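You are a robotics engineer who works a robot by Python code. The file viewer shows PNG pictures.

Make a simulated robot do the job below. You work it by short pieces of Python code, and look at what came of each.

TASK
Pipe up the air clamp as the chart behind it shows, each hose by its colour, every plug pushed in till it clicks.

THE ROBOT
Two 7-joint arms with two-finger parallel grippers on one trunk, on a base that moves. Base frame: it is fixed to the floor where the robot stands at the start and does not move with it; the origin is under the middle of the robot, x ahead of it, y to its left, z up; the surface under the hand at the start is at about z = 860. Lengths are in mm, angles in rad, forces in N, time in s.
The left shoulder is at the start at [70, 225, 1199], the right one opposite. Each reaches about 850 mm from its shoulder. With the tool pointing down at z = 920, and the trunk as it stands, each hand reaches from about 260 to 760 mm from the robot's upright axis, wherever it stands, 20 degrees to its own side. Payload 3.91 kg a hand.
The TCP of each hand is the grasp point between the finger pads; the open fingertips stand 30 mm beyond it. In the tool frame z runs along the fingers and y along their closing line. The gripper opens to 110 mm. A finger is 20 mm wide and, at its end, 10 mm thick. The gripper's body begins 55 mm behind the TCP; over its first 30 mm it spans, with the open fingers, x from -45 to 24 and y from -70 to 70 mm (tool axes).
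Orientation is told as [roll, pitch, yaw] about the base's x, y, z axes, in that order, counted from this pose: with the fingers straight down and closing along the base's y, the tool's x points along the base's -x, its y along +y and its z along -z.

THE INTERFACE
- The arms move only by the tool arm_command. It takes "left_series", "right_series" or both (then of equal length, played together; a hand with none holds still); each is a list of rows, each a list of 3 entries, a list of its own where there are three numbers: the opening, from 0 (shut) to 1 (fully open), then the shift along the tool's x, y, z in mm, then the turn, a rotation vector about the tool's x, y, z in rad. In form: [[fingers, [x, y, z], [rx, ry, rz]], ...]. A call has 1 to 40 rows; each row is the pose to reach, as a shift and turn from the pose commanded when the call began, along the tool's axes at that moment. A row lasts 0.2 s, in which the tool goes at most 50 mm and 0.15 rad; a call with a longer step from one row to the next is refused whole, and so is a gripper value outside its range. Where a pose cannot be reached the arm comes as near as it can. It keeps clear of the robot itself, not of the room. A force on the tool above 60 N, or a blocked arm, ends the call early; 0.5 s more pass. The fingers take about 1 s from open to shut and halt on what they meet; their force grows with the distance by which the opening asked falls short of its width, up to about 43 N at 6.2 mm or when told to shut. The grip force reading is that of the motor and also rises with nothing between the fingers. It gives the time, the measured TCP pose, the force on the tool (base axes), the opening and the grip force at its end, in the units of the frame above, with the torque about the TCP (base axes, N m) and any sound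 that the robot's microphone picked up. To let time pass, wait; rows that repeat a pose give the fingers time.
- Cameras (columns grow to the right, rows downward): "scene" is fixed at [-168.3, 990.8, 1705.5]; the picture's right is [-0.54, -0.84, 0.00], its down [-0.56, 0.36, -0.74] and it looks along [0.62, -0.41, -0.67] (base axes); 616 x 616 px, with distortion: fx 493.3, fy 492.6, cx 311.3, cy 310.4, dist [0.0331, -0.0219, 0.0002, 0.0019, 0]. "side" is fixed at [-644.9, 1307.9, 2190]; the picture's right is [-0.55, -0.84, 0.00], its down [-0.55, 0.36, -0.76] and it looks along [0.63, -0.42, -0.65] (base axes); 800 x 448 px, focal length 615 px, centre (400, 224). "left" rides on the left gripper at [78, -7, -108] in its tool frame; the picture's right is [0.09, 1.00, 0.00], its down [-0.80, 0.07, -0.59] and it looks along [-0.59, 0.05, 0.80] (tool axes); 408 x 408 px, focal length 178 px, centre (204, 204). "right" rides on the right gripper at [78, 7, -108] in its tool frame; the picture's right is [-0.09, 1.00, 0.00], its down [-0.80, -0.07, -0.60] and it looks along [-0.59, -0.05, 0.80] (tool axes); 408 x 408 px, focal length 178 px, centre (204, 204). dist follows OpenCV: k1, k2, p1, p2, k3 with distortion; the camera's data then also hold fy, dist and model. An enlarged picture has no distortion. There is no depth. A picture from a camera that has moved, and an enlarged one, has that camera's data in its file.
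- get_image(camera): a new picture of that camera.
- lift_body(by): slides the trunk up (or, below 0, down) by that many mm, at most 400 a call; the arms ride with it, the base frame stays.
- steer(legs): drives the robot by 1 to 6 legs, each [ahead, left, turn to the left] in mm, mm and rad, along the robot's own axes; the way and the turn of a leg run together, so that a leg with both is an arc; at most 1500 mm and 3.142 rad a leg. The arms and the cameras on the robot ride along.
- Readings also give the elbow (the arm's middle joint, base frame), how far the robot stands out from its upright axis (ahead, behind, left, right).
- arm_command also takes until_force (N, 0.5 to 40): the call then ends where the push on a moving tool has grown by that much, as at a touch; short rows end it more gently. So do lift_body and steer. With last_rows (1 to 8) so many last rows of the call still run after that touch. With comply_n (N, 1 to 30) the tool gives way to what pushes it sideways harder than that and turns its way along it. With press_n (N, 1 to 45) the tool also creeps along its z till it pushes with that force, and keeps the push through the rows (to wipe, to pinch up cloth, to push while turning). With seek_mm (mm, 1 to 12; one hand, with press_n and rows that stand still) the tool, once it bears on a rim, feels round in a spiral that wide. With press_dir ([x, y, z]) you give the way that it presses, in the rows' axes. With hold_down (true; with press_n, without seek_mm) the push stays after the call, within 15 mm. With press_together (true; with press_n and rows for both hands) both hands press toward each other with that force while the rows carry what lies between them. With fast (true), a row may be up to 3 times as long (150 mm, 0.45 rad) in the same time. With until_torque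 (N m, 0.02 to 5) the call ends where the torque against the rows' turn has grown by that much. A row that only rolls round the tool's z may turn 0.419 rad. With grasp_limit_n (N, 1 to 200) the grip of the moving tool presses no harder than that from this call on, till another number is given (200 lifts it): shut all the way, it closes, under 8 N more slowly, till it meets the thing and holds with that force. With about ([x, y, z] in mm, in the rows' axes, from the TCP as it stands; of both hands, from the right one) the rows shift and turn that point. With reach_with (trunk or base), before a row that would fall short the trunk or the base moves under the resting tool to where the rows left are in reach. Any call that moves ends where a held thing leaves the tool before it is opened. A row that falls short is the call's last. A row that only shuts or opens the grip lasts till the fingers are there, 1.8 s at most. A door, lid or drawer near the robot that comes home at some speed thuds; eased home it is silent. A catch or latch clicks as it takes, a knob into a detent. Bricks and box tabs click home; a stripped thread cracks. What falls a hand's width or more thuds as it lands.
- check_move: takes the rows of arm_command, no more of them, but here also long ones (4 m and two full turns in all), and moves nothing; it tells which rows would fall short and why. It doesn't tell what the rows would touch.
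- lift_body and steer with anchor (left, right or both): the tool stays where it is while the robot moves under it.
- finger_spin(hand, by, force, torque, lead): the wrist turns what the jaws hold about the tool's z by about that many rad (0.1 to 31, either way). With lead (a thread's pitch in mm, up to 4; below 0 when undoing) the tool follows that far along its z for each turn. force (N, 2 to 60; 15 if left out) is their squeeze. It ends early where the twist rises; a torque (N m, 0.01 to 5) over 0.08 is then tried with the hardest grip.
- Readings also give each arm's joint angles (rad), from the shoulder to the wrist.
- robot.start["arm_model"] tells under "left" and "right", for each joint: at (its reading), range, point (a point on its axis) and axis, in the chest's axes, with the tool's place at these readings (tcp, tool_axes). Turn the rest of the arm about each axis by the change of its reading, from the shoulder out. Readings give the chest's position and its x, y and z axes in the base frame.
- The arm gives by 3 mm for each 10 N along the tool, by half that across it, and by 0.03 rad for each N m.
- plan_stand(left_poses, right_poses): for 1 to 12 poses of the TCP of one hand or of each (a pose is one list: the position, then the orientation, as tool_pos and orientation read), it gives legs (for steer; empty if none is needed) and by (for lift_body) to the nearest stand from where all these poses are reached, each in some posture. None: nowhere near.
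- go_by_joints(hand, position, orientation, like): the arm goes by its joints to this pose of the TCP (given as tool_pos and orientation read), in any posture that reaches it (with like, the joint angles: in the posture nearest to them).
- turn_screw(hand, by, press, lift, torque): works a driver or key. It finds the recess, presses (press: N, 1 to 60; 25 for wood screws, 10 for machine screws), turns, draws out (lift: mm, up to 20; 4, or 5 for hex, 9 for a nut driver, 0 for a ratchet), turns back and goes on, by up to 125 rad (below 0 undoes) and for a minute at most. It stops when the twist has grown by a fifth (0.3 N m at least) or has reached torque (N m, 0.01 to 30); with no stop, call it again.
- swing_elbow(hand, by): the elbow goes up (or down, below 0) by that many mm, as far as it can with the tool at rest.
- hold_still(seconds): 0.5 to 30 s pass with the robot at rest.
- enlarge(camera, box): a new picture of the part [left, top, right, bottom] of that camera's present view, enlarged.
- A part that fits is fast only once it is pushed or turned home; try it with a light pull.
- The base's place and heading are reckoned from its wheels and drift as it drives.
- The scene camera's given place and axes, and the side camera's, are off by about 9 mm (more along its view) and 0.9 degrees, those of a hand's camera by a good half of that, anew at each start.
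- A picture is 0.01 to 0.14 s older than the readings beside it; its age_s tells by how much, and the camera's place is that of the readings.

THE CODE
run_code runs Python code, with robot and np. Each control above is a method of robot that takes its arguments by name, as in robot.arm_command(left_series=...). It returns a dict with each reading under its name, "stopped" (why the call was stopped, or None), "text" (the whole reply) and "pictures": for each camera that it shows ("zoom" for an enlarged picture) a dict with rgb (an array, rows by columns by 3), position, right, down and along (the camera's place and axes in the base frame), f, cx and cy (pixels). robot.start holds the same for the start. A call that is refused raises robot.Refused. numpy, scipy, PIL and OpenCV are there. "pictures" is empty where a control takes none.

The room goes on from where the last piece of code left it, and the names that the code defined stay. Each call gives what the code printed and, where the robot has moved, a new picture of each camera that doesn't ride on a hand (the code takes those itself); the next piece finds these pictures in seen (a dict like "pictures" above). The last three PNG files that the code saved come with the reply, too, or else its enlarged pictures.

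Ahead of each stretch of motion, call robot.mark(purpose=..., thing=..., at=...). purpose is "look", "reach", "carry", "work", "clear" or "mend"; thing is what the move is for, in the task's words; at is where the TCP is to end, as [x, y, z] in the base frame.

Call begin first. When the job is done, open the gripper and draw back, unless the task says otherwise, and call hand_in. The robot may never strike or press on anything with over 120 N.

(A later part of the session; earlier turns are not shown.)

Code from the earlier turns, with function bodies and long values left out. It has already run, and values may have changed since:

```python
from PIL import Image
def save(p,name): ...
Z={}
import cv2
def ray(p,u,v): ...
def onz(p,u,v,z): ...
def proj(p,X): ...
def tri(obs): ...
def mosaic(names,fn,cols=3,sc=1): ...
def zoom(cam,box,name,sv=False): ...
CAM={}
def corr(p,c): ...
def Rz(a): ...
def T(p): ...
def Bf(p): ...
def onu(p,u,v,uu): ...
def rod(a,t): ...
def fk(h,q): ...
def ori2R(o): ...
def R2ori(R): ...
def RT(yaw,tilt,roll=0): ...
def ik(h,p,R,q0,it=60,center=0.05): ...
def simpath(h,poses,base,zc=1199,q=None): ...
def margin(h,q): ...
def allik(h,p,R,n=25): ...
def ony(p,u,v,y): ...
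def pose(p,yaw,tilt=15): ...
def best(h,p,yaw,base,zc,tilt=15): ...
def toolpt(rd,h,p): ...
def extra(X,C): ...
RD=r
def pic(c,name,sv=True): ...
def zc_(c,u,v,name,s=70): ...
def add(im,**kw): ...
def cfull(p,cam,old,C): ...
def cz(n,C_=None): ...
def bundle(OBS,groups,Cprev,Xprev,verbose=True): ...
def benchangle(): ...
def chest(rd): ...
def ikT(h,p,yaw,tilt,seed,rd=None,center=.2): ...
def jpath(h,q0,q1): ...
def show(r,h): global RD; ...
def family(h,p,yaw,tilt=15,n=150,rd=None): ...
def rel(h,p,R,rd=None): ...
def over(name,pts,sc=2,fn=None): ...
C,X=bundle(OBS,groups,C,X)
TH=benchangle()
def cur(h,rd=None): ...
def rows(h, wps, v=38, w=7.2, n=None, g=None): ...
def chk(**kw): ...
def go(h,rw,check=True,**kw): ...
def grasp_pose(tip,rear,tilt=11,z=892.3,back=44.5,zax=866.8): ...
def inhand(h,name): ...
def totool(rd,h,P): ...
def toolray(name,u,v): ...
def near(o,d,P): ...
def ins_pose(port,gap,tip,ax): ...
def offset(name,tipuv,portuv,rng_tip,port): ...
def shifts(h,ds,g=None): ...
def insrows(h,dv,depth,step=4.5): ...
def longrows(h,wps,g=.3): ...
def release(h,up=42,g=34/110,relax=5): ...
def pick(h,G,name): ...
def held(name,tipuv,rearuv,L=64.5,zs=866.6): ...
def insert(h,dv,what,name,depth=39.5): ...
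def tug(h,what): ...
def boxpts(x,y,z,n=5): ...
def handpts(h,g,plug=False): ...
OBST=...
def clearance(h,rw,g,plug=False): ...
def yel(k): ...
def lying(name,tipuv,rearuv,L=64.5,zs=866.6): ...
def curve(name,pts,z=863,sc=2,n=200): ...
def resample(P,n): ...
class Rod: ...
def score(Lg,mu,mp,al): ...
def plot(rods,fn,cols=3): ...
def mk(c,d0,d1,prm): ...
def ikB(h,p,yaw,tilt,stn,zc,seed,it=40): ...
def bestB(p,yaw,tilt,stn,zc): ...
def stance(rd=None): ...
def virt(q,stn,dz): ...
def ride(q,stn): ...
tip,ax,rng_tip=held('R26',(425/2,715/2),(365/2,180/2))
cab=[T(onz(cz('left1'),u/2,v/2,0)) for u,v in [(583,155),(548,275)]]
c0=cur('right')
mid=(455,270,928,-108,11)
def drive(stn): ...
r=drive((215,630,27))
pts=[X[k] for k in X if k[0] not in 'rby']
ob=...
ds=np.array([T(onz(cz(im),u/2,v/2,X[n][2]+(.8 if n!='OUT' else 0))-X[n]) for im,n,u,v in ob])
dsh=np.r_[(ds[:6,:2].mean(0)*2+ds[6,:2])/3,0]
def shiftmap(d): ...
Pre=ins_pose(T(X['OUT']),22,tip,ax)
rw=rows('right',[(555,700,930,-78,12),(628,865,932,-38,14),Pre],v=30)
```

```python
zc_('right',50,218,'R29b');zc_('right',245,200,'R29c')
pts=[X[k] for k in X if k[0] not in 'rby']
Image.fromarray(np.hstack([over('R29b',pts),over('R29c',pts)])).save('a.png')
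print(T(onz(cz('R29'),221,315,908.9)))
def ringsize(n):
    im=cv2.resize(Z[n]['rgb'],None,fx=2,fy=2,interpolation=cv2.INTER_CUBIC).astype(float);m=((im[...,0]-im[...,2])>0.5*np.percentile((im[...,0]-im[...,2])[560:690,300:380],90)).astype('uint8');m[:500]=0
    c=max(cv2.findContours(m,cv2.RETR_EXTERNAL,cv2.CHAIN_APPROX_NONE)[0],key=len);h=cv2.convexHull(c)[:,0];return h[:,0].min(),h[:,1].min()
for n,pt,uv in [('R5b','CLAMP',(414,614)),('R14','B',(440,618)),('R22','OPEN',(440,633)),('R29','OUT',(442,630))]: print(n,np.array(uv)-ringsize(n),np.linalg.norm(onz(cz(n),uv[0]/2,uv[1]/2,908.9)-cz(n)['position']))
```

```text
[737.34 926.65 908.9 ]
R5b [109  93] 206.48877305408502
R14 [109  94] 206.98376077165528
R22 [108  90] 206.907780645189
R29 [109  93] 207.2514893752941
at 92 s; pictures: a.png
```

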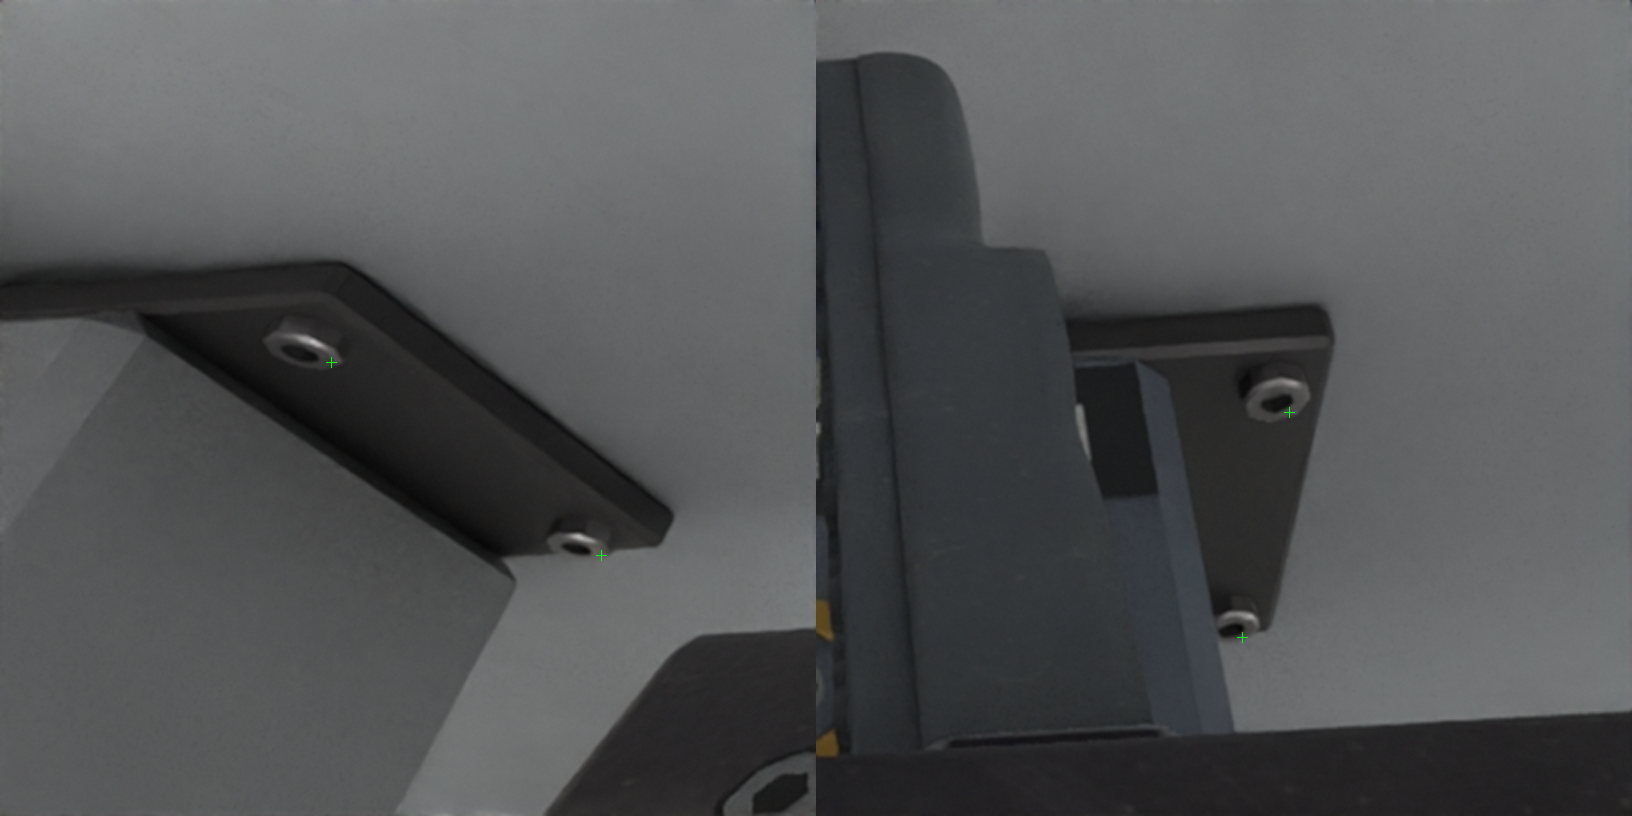

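```python
print([T(onz(cz(im),u/2,v/2,867.3)-X[n]) for im,n,u,v in [('R29b','vfl',301,351),('R29b','vrl',576,546),('R29c','gfl',1277-816,402)]])
shiftmap(np.array([-3.4,-2.1,0]))
dv=offset('R29',(422/2,517/2),(442/2,630/2),rng_tip,'OUT');print(dv)
dv[2]-=.5
ok=insert('right',dv,'blue hose plug into OUT','R30')
zc_('right',204,195,'R30');over('R30',[],1.5,'a.png');pic('left','left30')
zoom('side',[330,280,464,355],'Db2',True);CAM['Db2']='side'
```

```text
[array([-3.89,  0.  ,  1.1 ]), array([-4.33, -0.06,  1.05]), array([-3.34, -2.03,  1.02])]
tip [718.8  925.98 907.92] port [737.84 926.63 908.6 ] on plane [737.89 926.63 908.56]
[19.04  0.65  0.67]
check: every row is in reach
stopped: None | t 93.9 | pos [692.42 927.19 932.8 ] rpy [  0.29 -15.7    0.15] F [-1.9  -0.52  0.2 ] Tq [ 0.02 -0.01 -0.03] grip 14.0 42.8 
  q [0.688, -0.117, -0.81, 0.873, -0.614, -1.304, 1.834] elbow [ 535.  597. 1190.] chest [ 217.31  633.08 1410.7 ]
  > right joints allow a turn about the tool's z of: [1.571, -5.934]
stopped: None | t 96.0 | pos [712.74 927.95 932.6 ] rpy [ -0.23 -15.13   0.49] F [-23.34  -4.59   1.9 ] Tq [-0.12  0.22 -0.16] grip 14.0 42.9 
  q [0.749, -0.141, -0.784, 0.75, -0.597, -1.251, 1.773] elbow [ 539.  608. 1205.] chest [ 210.65  631.48 1411.4 ]
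  > right joints allow a turn about the tool's z of: [1.396, -4.887]
  > heard: snap
depth 30.169207395544163
stopped: None | t 96.9 | pos [711.69 927.51 933.5 ] rpy [  0.23 -16.04   0.09] F [10.56  2.6  -1.8 ] Tq [ 0.07 -0.24  0.15] grip 14.0 42.9 
  q [0.73, -0.117, -0.819, 0.819, -0.625, -1.264, 1.84] elbow [ 542.  599. 1197.] chest [ 221.42  633.3  1410.9 ]
  > right joints allow a turn about the tool's z of: [1.571, -5.934]
moved in pull [-1.05 -0.44  0.9 ]
at 97 s; pictures: scene, side, a.png, left30.png, Db2.png
```

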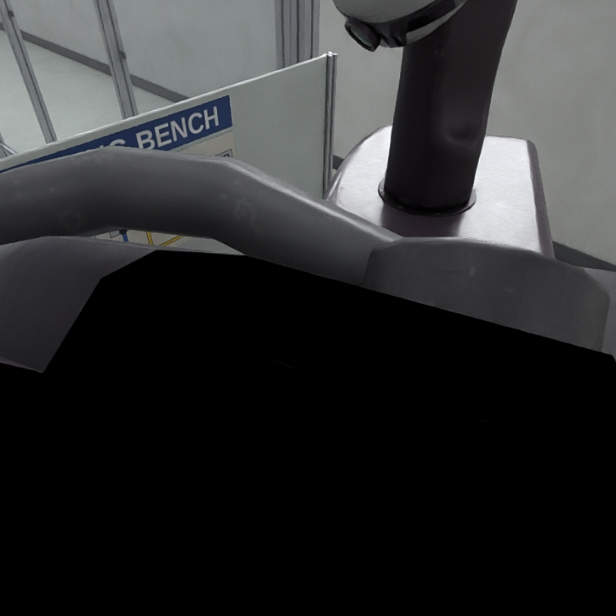

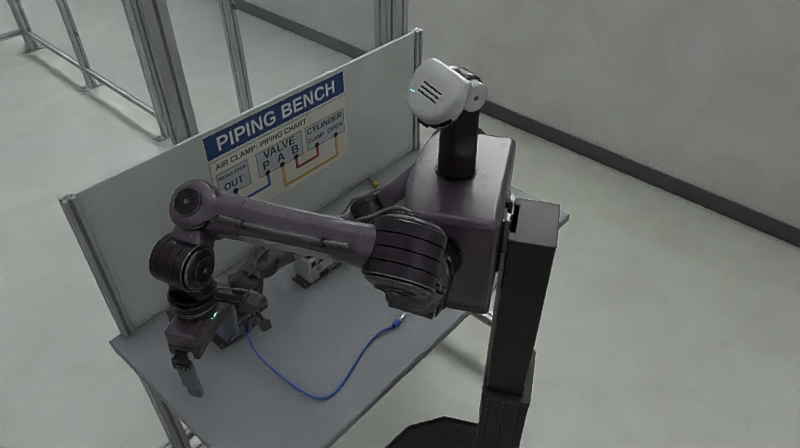

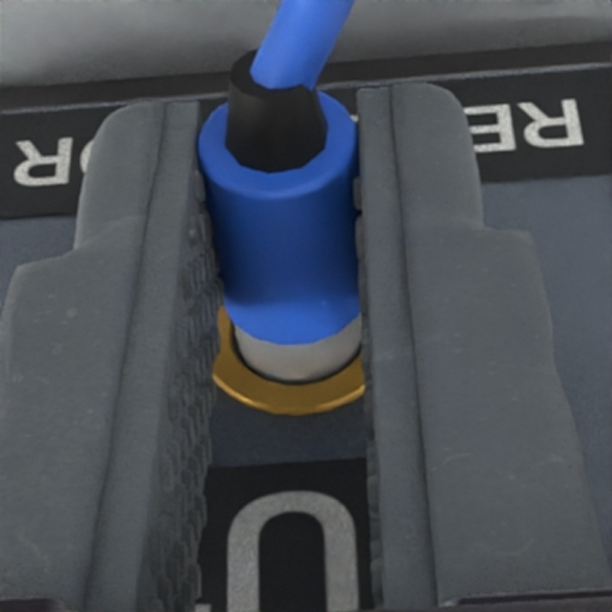

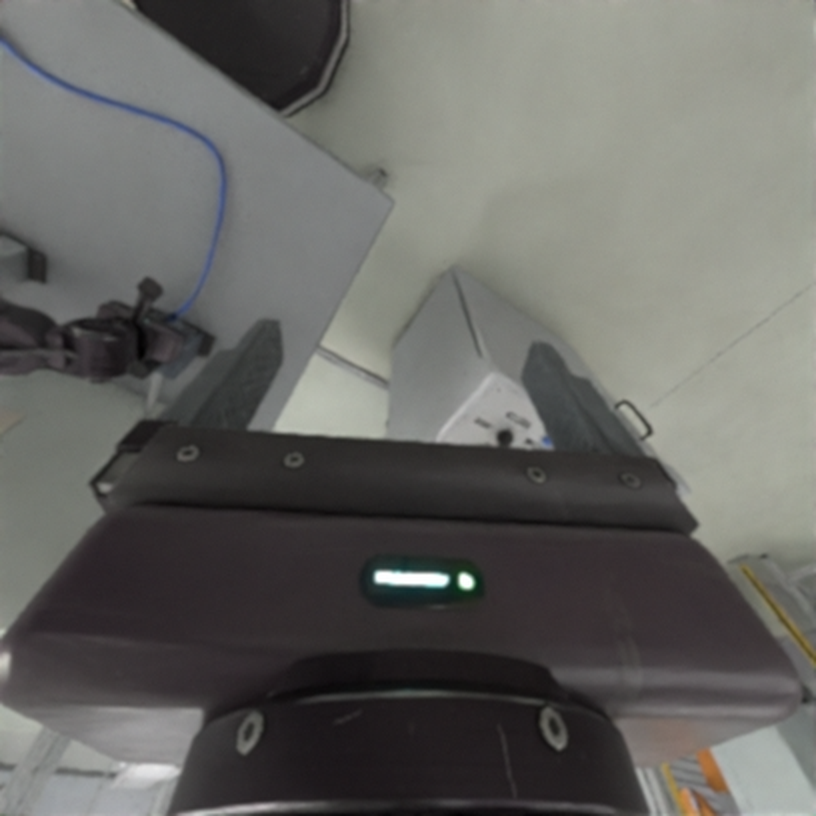

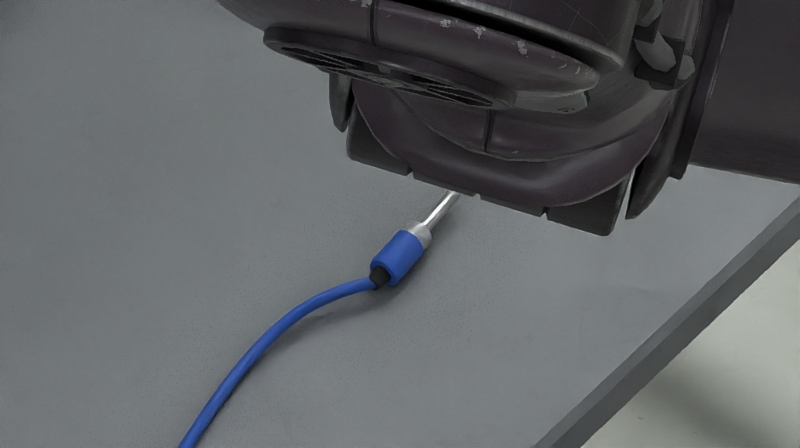

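```python
rr=T(onz(cz('Db2'),377,281,868.2));d=T(onz(cz('Db2'),452,195,863.5))-rr;tp=rr+d/np.linalg.norm(d)*64.5
G=grasp_pose(tp,rr,z=892.2);print(G)
c=cur('right')
robot.mark(purpose='clear',thing='blue hose plug in OUT',at=Bf(c[:3]+[-14,0,42]).tolist())
release('right');pic('right','right31')
rw=rows('right',[(600,820,972,-30,13),G+[0,3,50,0,0]],v=34)
print(chk(right=rw+longrows('right',[G,G+[8,0,28,5,0],(668,641,934,0,15),(727,641,934,0,15)])))
robot.mark(purpose='reach',thing='other blue hose plug',at=Bf(G[:3]).tolist())
go('right',rw);pic('right','right32')
zc_('right',*proj(cz('right32'),Bf(tp+rr)/2),'R32');over('R32',[Bf(tp),Bf(rr)],2,'a.png');pass
```

```text
[453.59 621.77 892.2  -80.29  11.  ]
check: every row is in reach
stopped: None | t 99.4 | pos [698.18 926.65 974.4 ] rpy [ -0.11 -15.76   0.21] F [-0.24  0.27  0.9 ] Tq [-0.02  0.01  0.01] grip 33.9 0.0 
  q [0.677, -0.122, -0.707, 0.981, -0.723, -1.435, 1.864] elbow [ 535.  599. 1190.] chest [ 218.44  633.81 1410.7 ]
  > right joints allow a turn about the tool's z of: [1.92, -6.283]
check: every row is in reach
True
check: every row is in reach
stopped: None | t 103.1 | pos [452.65 626.56 942.7 ] rpy [  0.23 -11.   -80.24] F [-0.41  0.01  0.2 ] Tq [ 0.04 -0.02 -0.01] grip 33.9 0.0 
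  q [-0.389, 0.468, -0.716, 2.164, -0.105, -1.74, 2.813] elbow [ 358.  307. 1152.] chest [ 216.35  631.06 1410.9 ]
  > right joints allow a turn about the tool's z of: [0.873, -2.443]
at 103 s; pictures: scene, side, right31.png, right32.png, a.png
```

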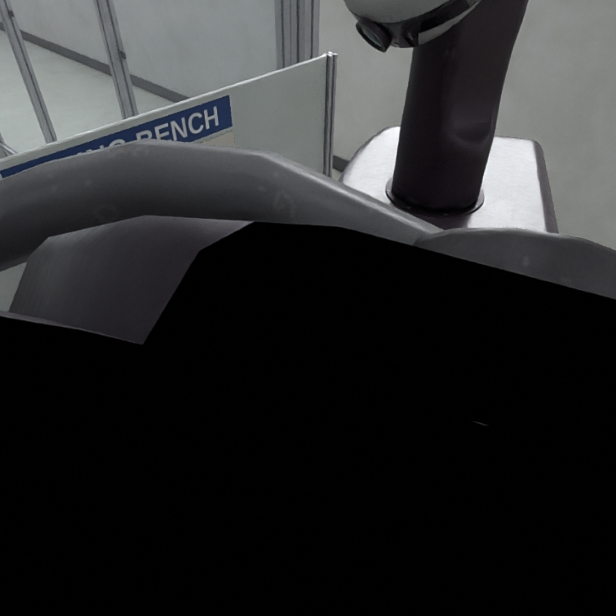

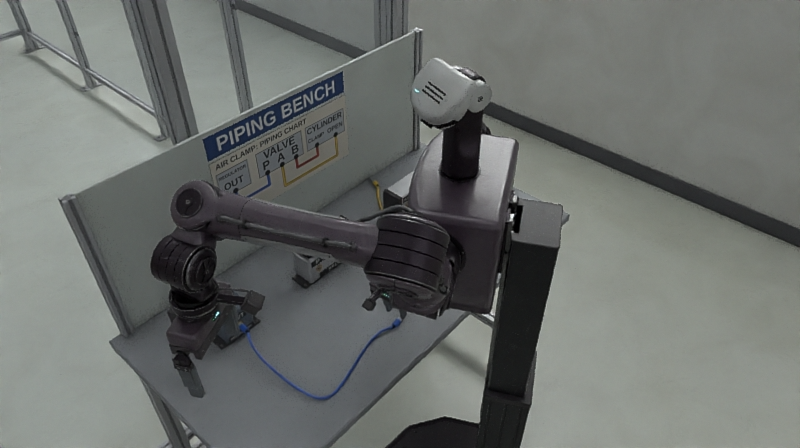

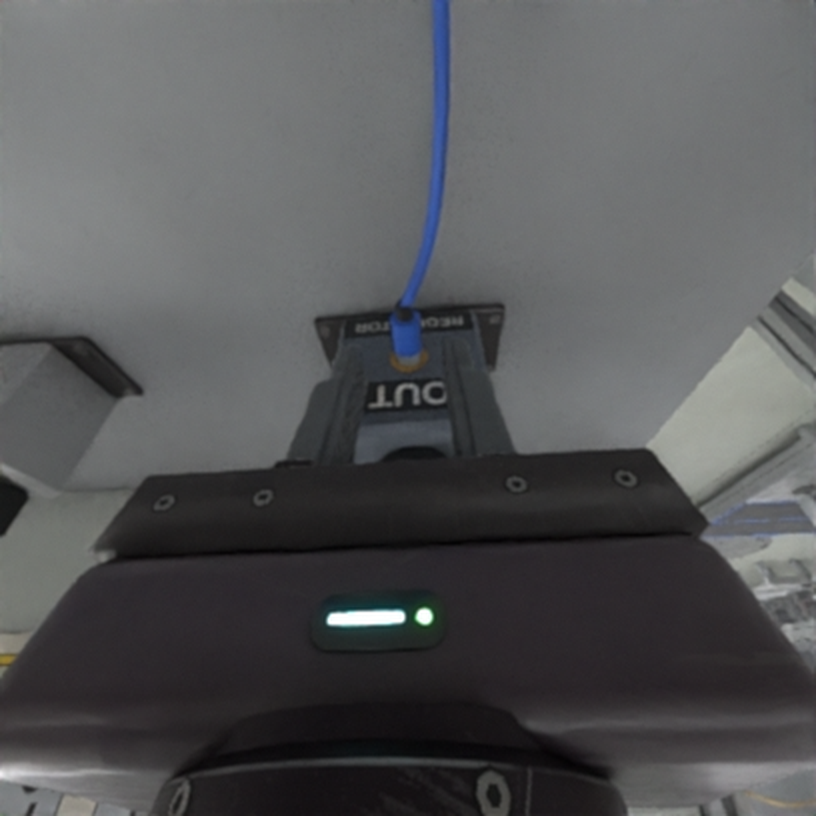

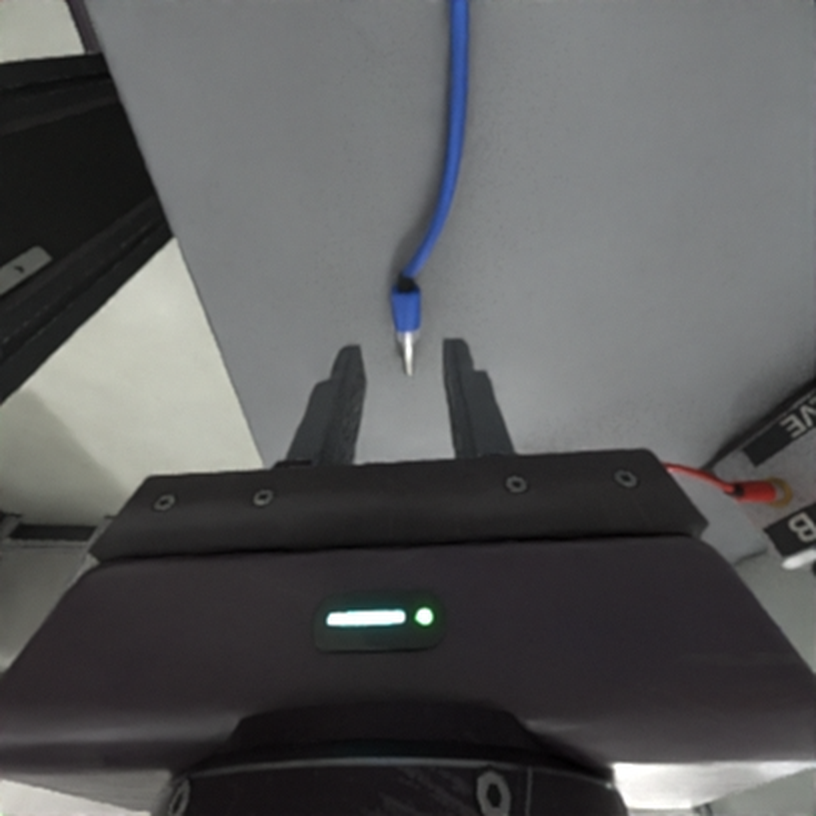

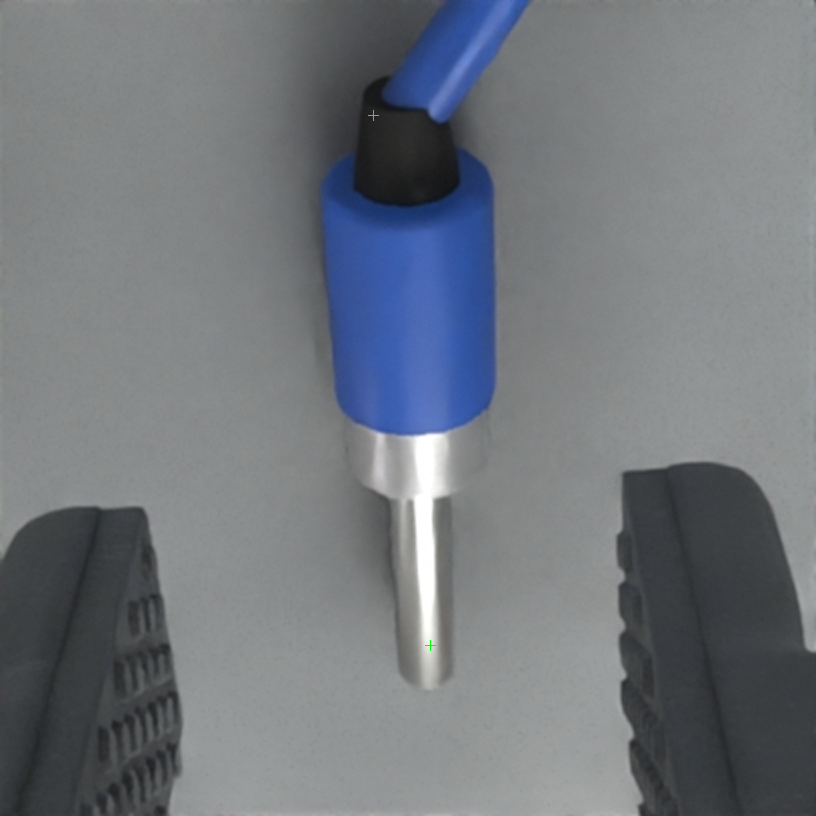

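```python
tp,rr=lying('R32',(426/2,663/2),(407/2,97/2))
G=grasp_pose(tp,rr,z=892.3,tilt=13);print(G)
robot.mark(purpose='reach',thing='other blue hose plug',at=Bf(G[:3]).tolist())
pick('right',G,'R33');over('R33',[Bf(tp),Bf(rr)],2,'a.png');pass
```

```text
lying [461.39 573.38 866.96] [453.9  637.44 866.44]
[455.54 623.42 892.3  -83.33  13.  ]
check: every row is in reach
stopped: None | t 105.2 | pos [453.83 622.92 890.  ] rpy [ -0.11 -12.78 -83.39] F [-0.18 -0.26  0.2 ] Tq [0.02 0.01 0.02] grip 13.8 43.3 
  q [-0.323, 0.473, -0.808, 1.993, 0.086, -1.644, 2.752] elbow [ 375.  318. 1144.] chest [ 216.37  631.16 1410.9 ]
  > right joints allow a turn about the tool's z of: [1.047, -2.793]
at 105 s; pictures: scene, side, a.png
```

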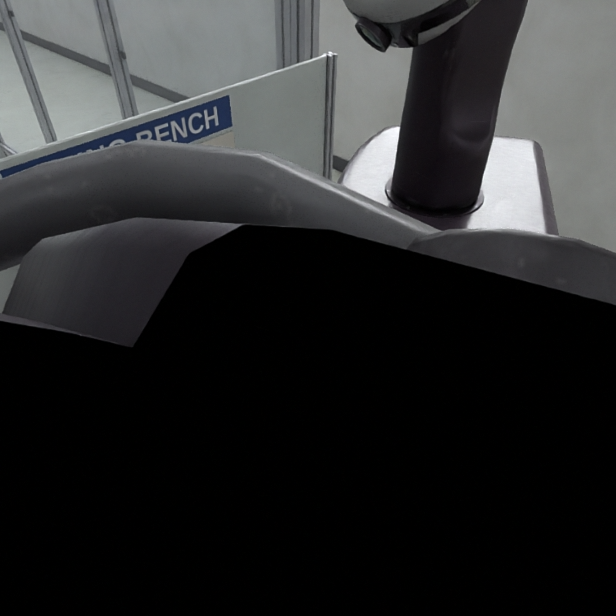

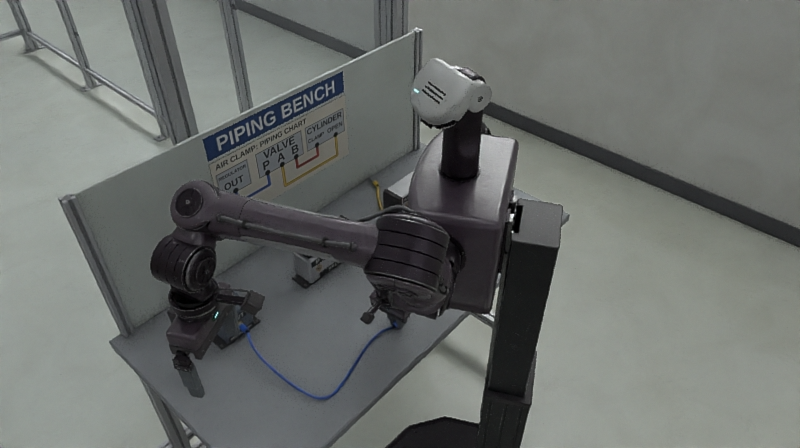

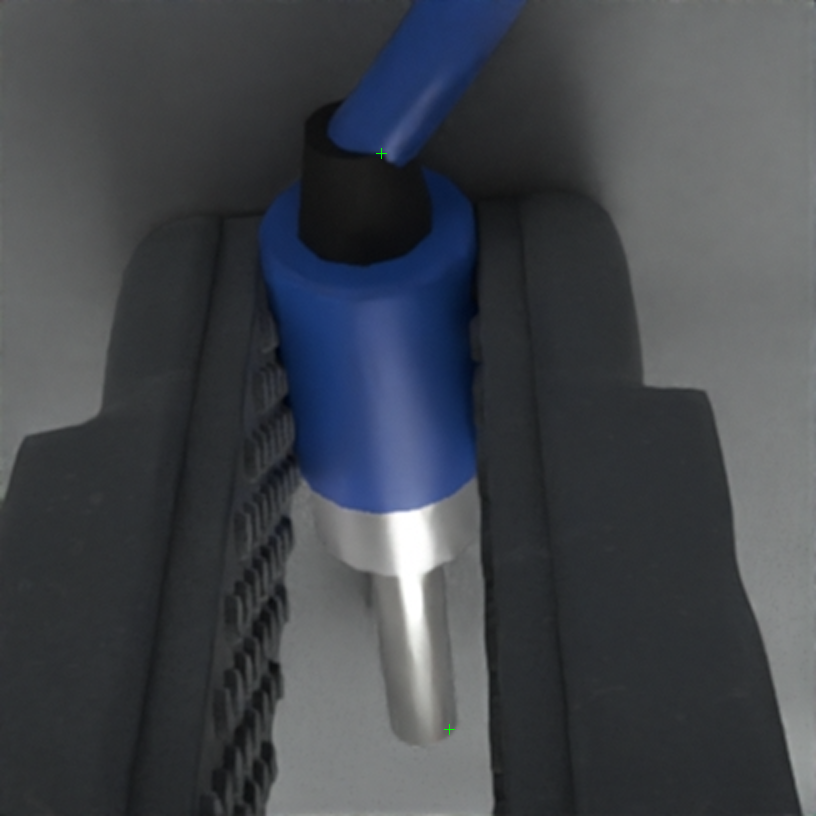

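```python
tip,ax,rng_tip=held('R33',(424/2,714/2),(362/2,130/2),zs=866.)
Pre=ins_pose(T(X['P'])+[0,1.5,0],20,tip,ax);print(Pre);c0=cur('right')
robot.mark(purpose='carry',thing='blue hose plug to P',at=Bf(Pre[:3]).tolist())
rw=rows('right',[c0[:5]+[14,0,28,5,0],Pre],v=28,w=7);clearance('right',rw,14,True)
go('right',rw)
zc_('right',204,205,'R34');pic('right','right34');over('R34',[X['P']],2,'a.png');zc_('right',150,215,'R34b');over('R34b',[X['A']],1,'b.png');print(ringsize('R34'))
```

```text
ranges [188.49 143.13] tip [-42.08  -0.26  33.86] rear [20.91  0.61 20.  ] world [459.09 574.68 866.28] [452.57 638.85 865.87]
tilt 12.415409388667904
[669.56 643.03 932.68  -0.    12.42]
clear {'valve': (15, 13), 'sol': (24, 13)}
check: every row is in reach
stopped: None | t 108.3 | pos [670.53 643.7  935.1 ] rpy [ -0.29 -12.09  -0.14] F [-0.26  0.18 -0.6 ] Tq [0.02 0.05 0.02] grip 13.8 43.2 
  q [-0.176, 0.223, -0.155, 1.869, -0.569, -1.478, 1.267] elbow [ 382.  391. 1118.] chest [ 217.98  630.2  1411.1 ]
  > right joints allow a turn about the tool's z of: [3.665, -5.76]
(np.int32(324), np.int32(546))
at 108 s; pictures: scene, side, right34.png, a.png, b.png
```

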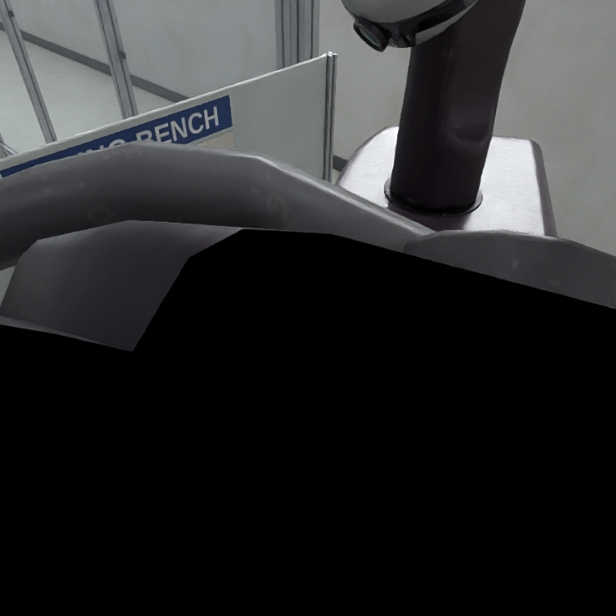

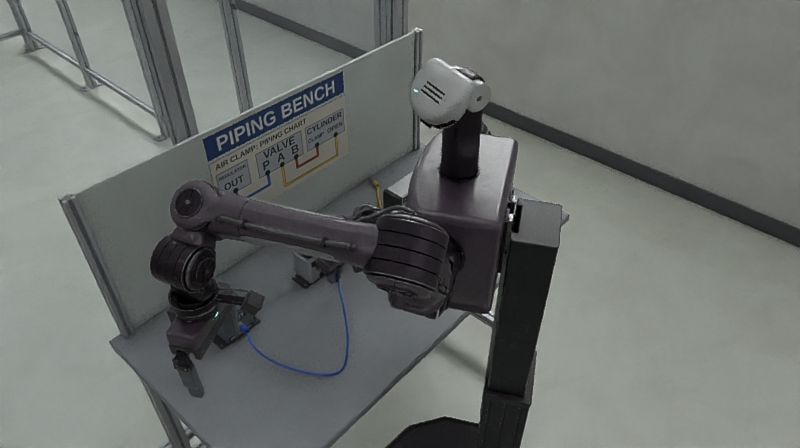

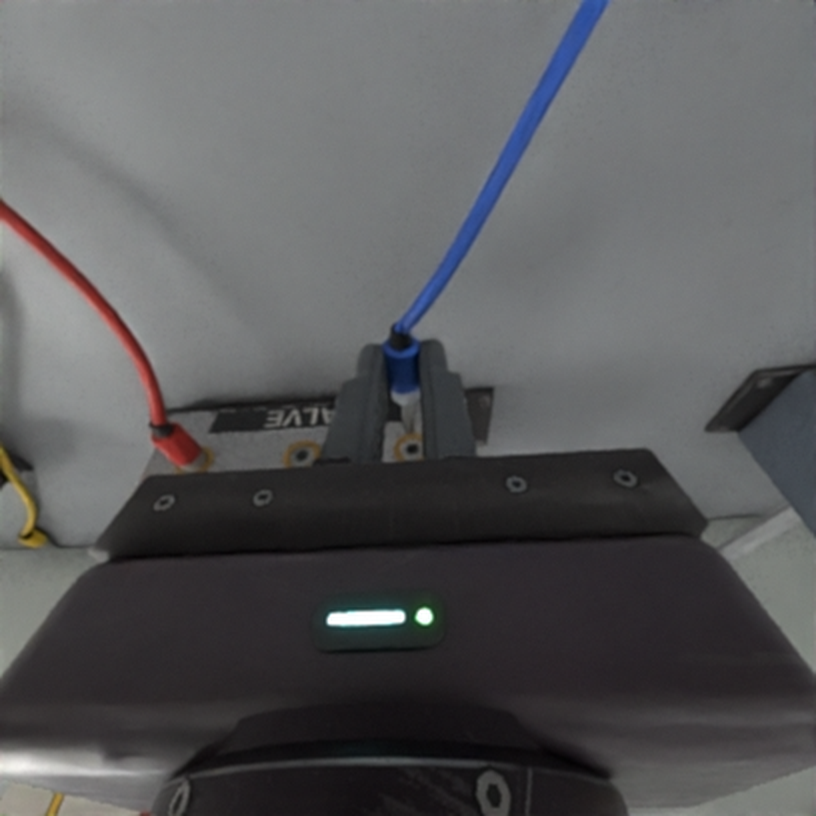

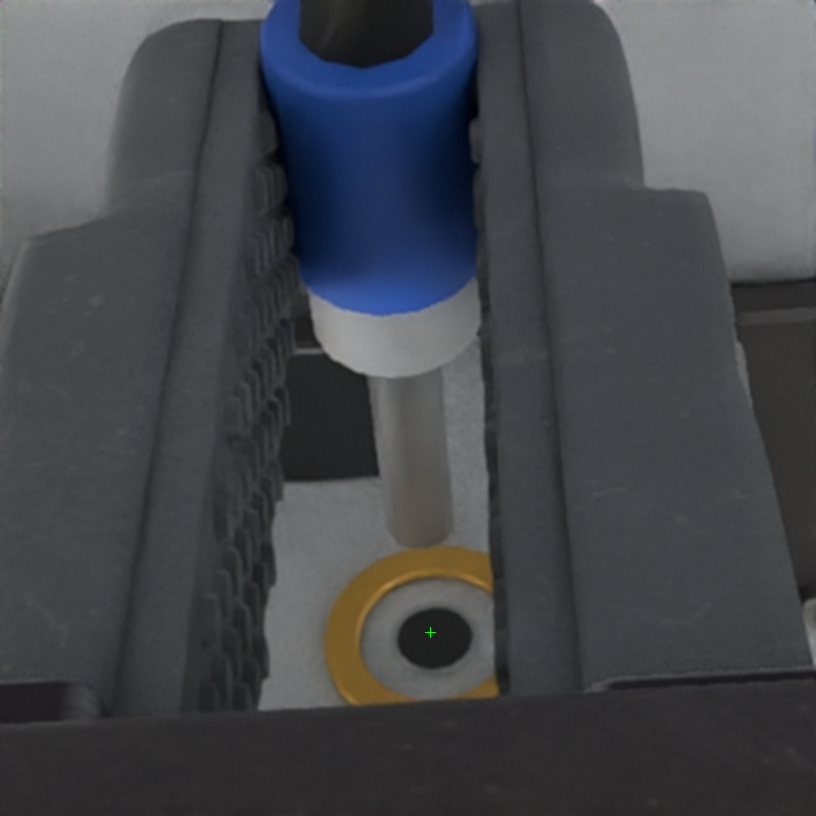

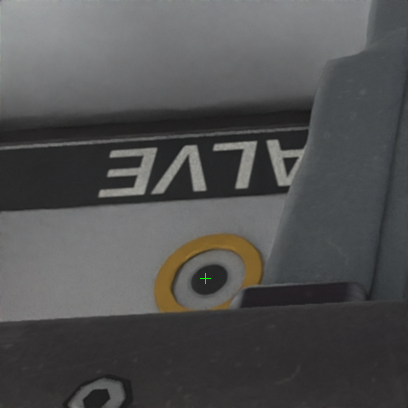

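```python
dv=offset('R34',(420/2,517/2),(434/2,637/2),rng_tip,'P');print(dv)
ok=insert('right',dv,'blue hose plug into P','R35')
zc_('right',204,195,'R35');over('R35',[],1.5,'a.png')
zoom('side',[320,150,454,225],'Dy5');CAM['Dy5']='side';over('Dy5',[],1.5,'b.png');pass
```

```text
tip [719.62 642.03 908.69] port [738.21 641.91 909.02] on plane [737.93 641.92 909.22]
[18.58 -0.12  0.34]
check: every row is in reach
stopped: None | t 110.1 | pos [698.05 643.1  935.4 ] rpy [ -0.29 -12.26  -0.02] F [-1.34 -0.36  0.6 ] Tq [-0.02 -0.   -0.02] grip 13.8 43.1 
  q [-0.108, 0.195, -0.11, 1.796, -0.581, -1.477, 1.216] elbow [ 394.  407. 1113.] chest [ 215.84  631.1  1409.2 ]
  > right joints allow a turn about the tool's z of: [3.665, -5.76]
stopped: None | t 112.3 | pos [717.45 642.76 934.8 ] rpy [ -0.57 -11.34   0.26] F [-23.49  -0.2    1.2 ] Tq [-0.04  0.32  0.  ] grip 13.8 43.0 
  q [-0.042, 0.161, -0.058, 1.716, -0.602, -1.487, 1.162] elbow [ 408.  423. 1113.] chest [ 211.88  632.18 1409.8 ]
  > right joints allow a turn about the tool's z of: [3.665, -5.76]
  > heard: snap
depth 28.33700319049035
stopped: None | t 113.2 | pos [717.07 642.14 933.6 ] rpy [  0.   -12.61  -0.2 ] F [10.79  1.92 -3.2 ] Tq [ 0.02 -0.15  0.1 ] grip 13.8 42.7 
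  q [-0.073, 0.192, -0.093, 1.761, -0.576, -1.466, 1.19] elbow [ 404.  410. 1117.] chest [ 220.64  630.09 1410.  ]
  > right joints allow a turn about the tool's z of: [3.665, -5.76]
moved in pull [-0.38 -0.62 -1.2 ]
at 113 s; pictures: scene, side, a.png, b.png
```

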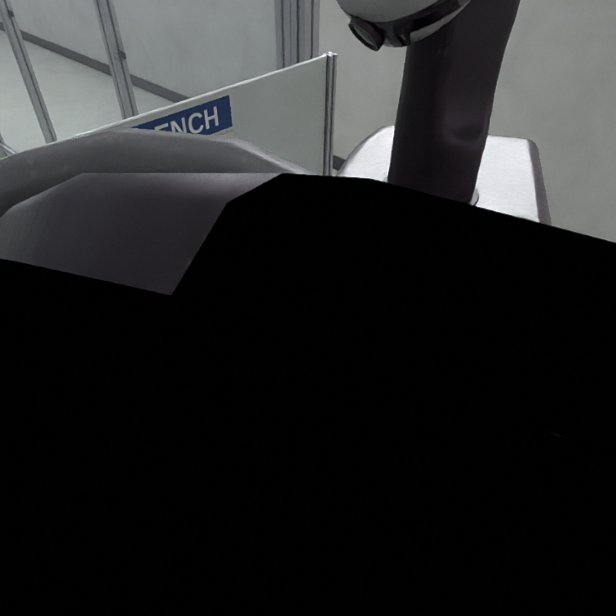

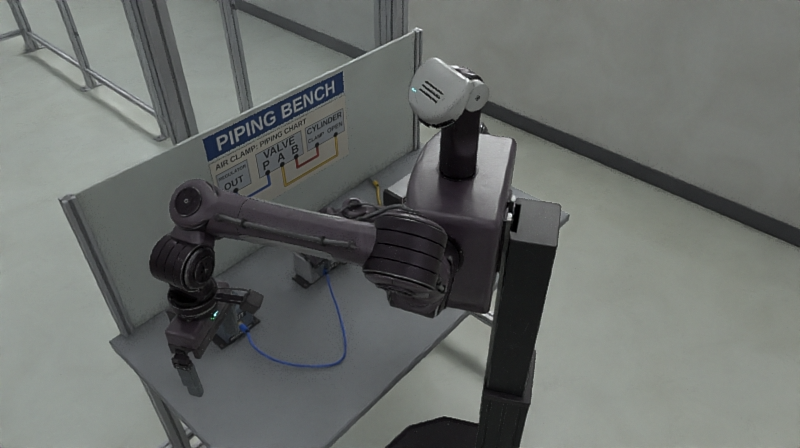

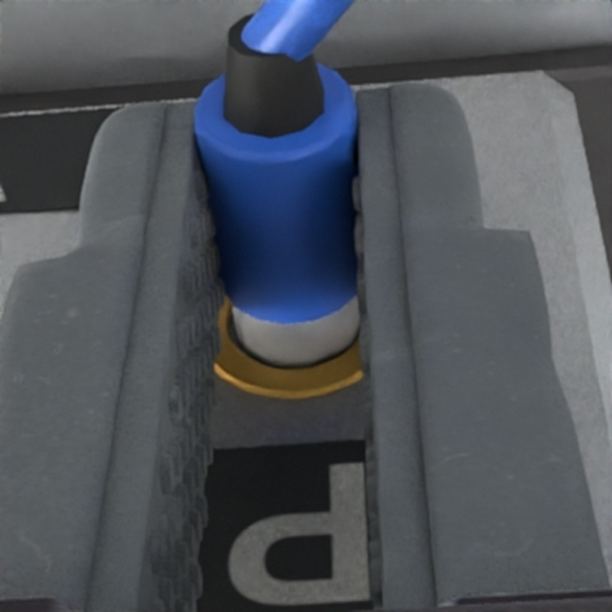

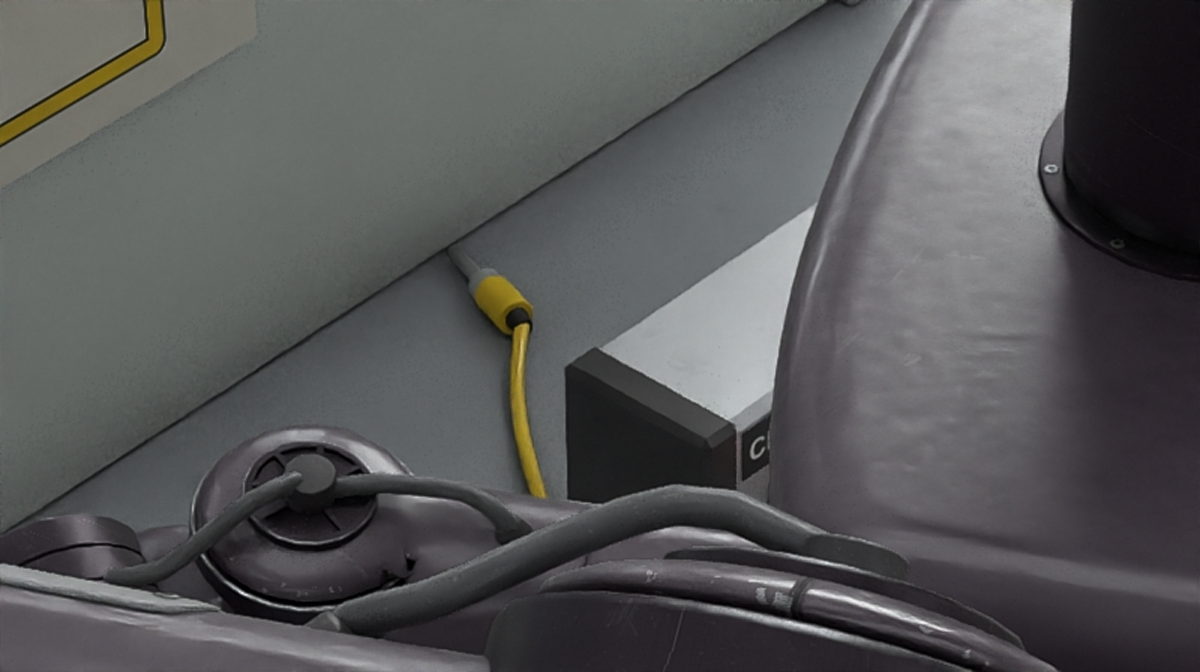

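```python
rr=T(onz(cz('Dy5'),521/1.5,324/1.5,868));tp=T(onz(cz('Dy5'),455/1.5,251/1.5,864));print(tp,rr)
G=grasp_pose(tp,rr,z=892,tilt=12);print(G)
c=cur('right')
robot.mark(purpose='clear',thing='blue hose plug in P',at=Bf(c[:3]+[-14,0,42]).tolist())
release('right',g=32/110);pic('right','right36')
rw=rows('right',[(700,450,990,-4,16),(790,320,1012,-8,18),(880,228,1000,G[3],16),G+[-8,1,55,0,0]],v=34)
clearance('right',rw,32);clearance('right',longrows('right',[G]),32);chk(right=rw+longrows('right',[G]))
for dz in [0,25,50]: print(dz,bestB(G[:3],G[3],12,stance(),1410-dz))
```

```text
[970.15 183.16 864.  ] [914.14 204.13 868.  ]
[923.46 200.64 892.   -20.52  12.  ]
check: every row is in reach
stopped: None | t 114.9 | pos [703.23 643.86 976.1 ] rpy [ -0.29 -12.32  -0.2 ] F [ 0.25 -0.59 -0.2 ] Tq [-0.02 -0.03  0.  ] grip 32.2 0.0 
  q [-0.103, 0.093, -0.021, 1.894, -0.609, -1.611, 1.131] elbow [ 384.  433. 1112.] chest [ 216.51  632.05 1409.9 ]
  > right joints allow a turn about the tool's z of: [3.316, -1.222]
clear {'valve': (19, 0), 'sol': (27, 5), 'cyl': (27, 11), 'wall': (6, 17)}
clear {'cyl': (10, 0), 'wall': (0, 0)}
check: every row is in reach
0 (np.float64(0.406521895195392), array([ 0.56,  0.6 ,  0.77,  0.44,  0.01, -1.03, -0.11]))
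25 (np.float64(0.5908862946928174), array([ 0.5 ,  0.55,  0.8 ,  0.63,  0.02, -1.15, -0.12]))
50 (np.float64(0.7173309050610893), array([ 0.48,  0.53,  0.81,  0.75,  0.03, -1.24, -0.13]))
at 115 s; pictures: scene, side, right36.png
```

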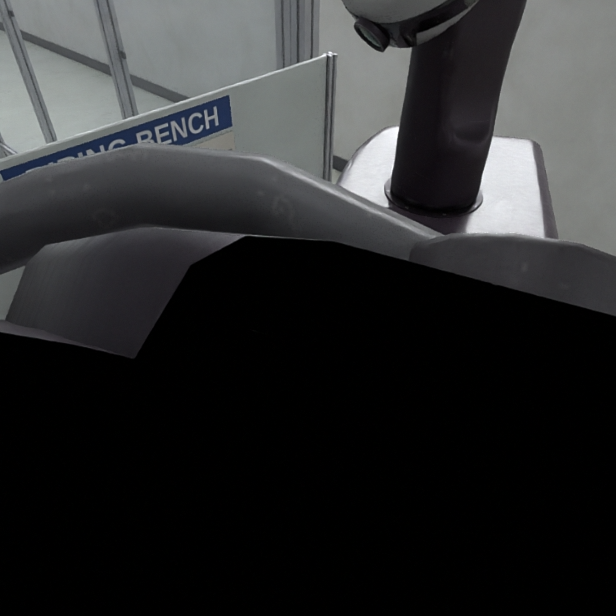

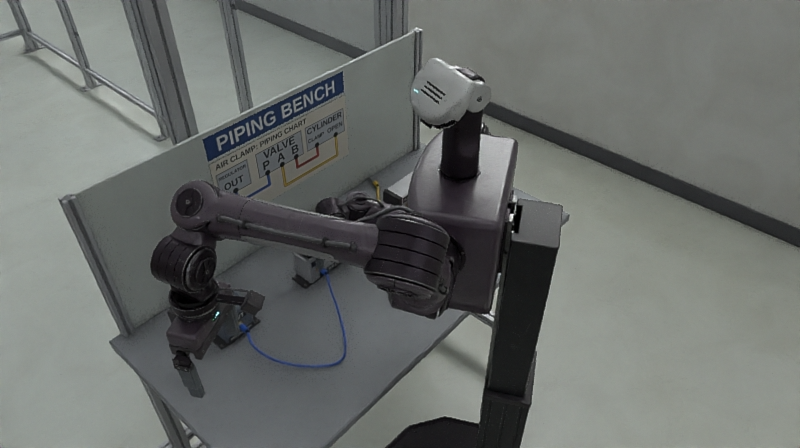

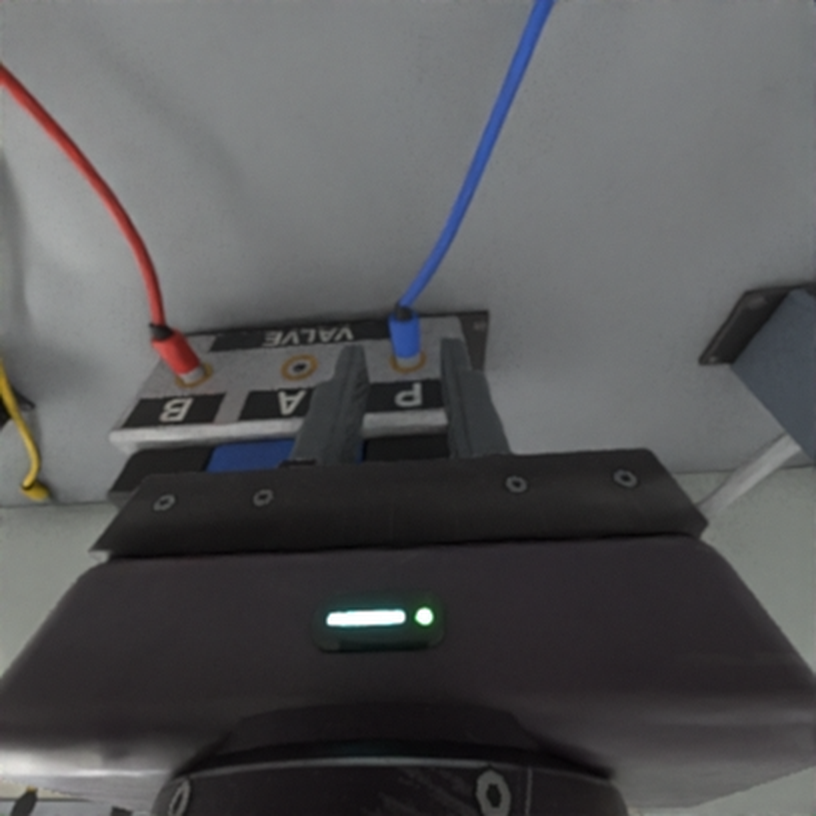

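```python
G=grasp_pose(tp,rr,z=892,tilt=15);G[3]=-18
rw=rows('right',[(700,450,990,-4,16),(790,320,1012,-8,18),(875,228,1000,-16,17),G+[-10,3,52,0,0]],v=34)
assert clearance('right',rw,32)>10;clearance('right',longrows('right',[G]),32)
robot.mark(purpose='reach',thing='other yellow hose plug',at=Bf(G[:3]).tolist())
go('right',rw);pic('right','right37')
zc_('right',*proj(cz('right37'),Bf(tp+rr)/2),'R37');over('R37',[Bf(tp),Bf(rr)],2,'a.png');pass
```

```text
clear {'valve': (19, 0), 'sol': (27, 5), 'cyl': (27, 11), 'wall': (15, 17)}
clear {'cyl': (4, 0), 'wall': (5, 0)}
check: every row is in reach
stopped: None | t 120.9 | pos [912.11 203.93 943.5 ] rpy [  0.17 -14.9  -17.9 ] F [-0.06  0.54 -0.5 ] Tq [ 0.01 -0.01  0.  ] grip 32.2 0.1 
  q [0.457, 0.412, 0.941, 0.915, 0.258, -1.236, -0.473] elbow [ 559.  401. 1174.] chest [ 218.73  630.31 1411.1 ]
  > right joints allow a turn about the tool's z of: [5.585, -4.887]
at 121 s; pictures: scene, side, right37.png, a.png
```

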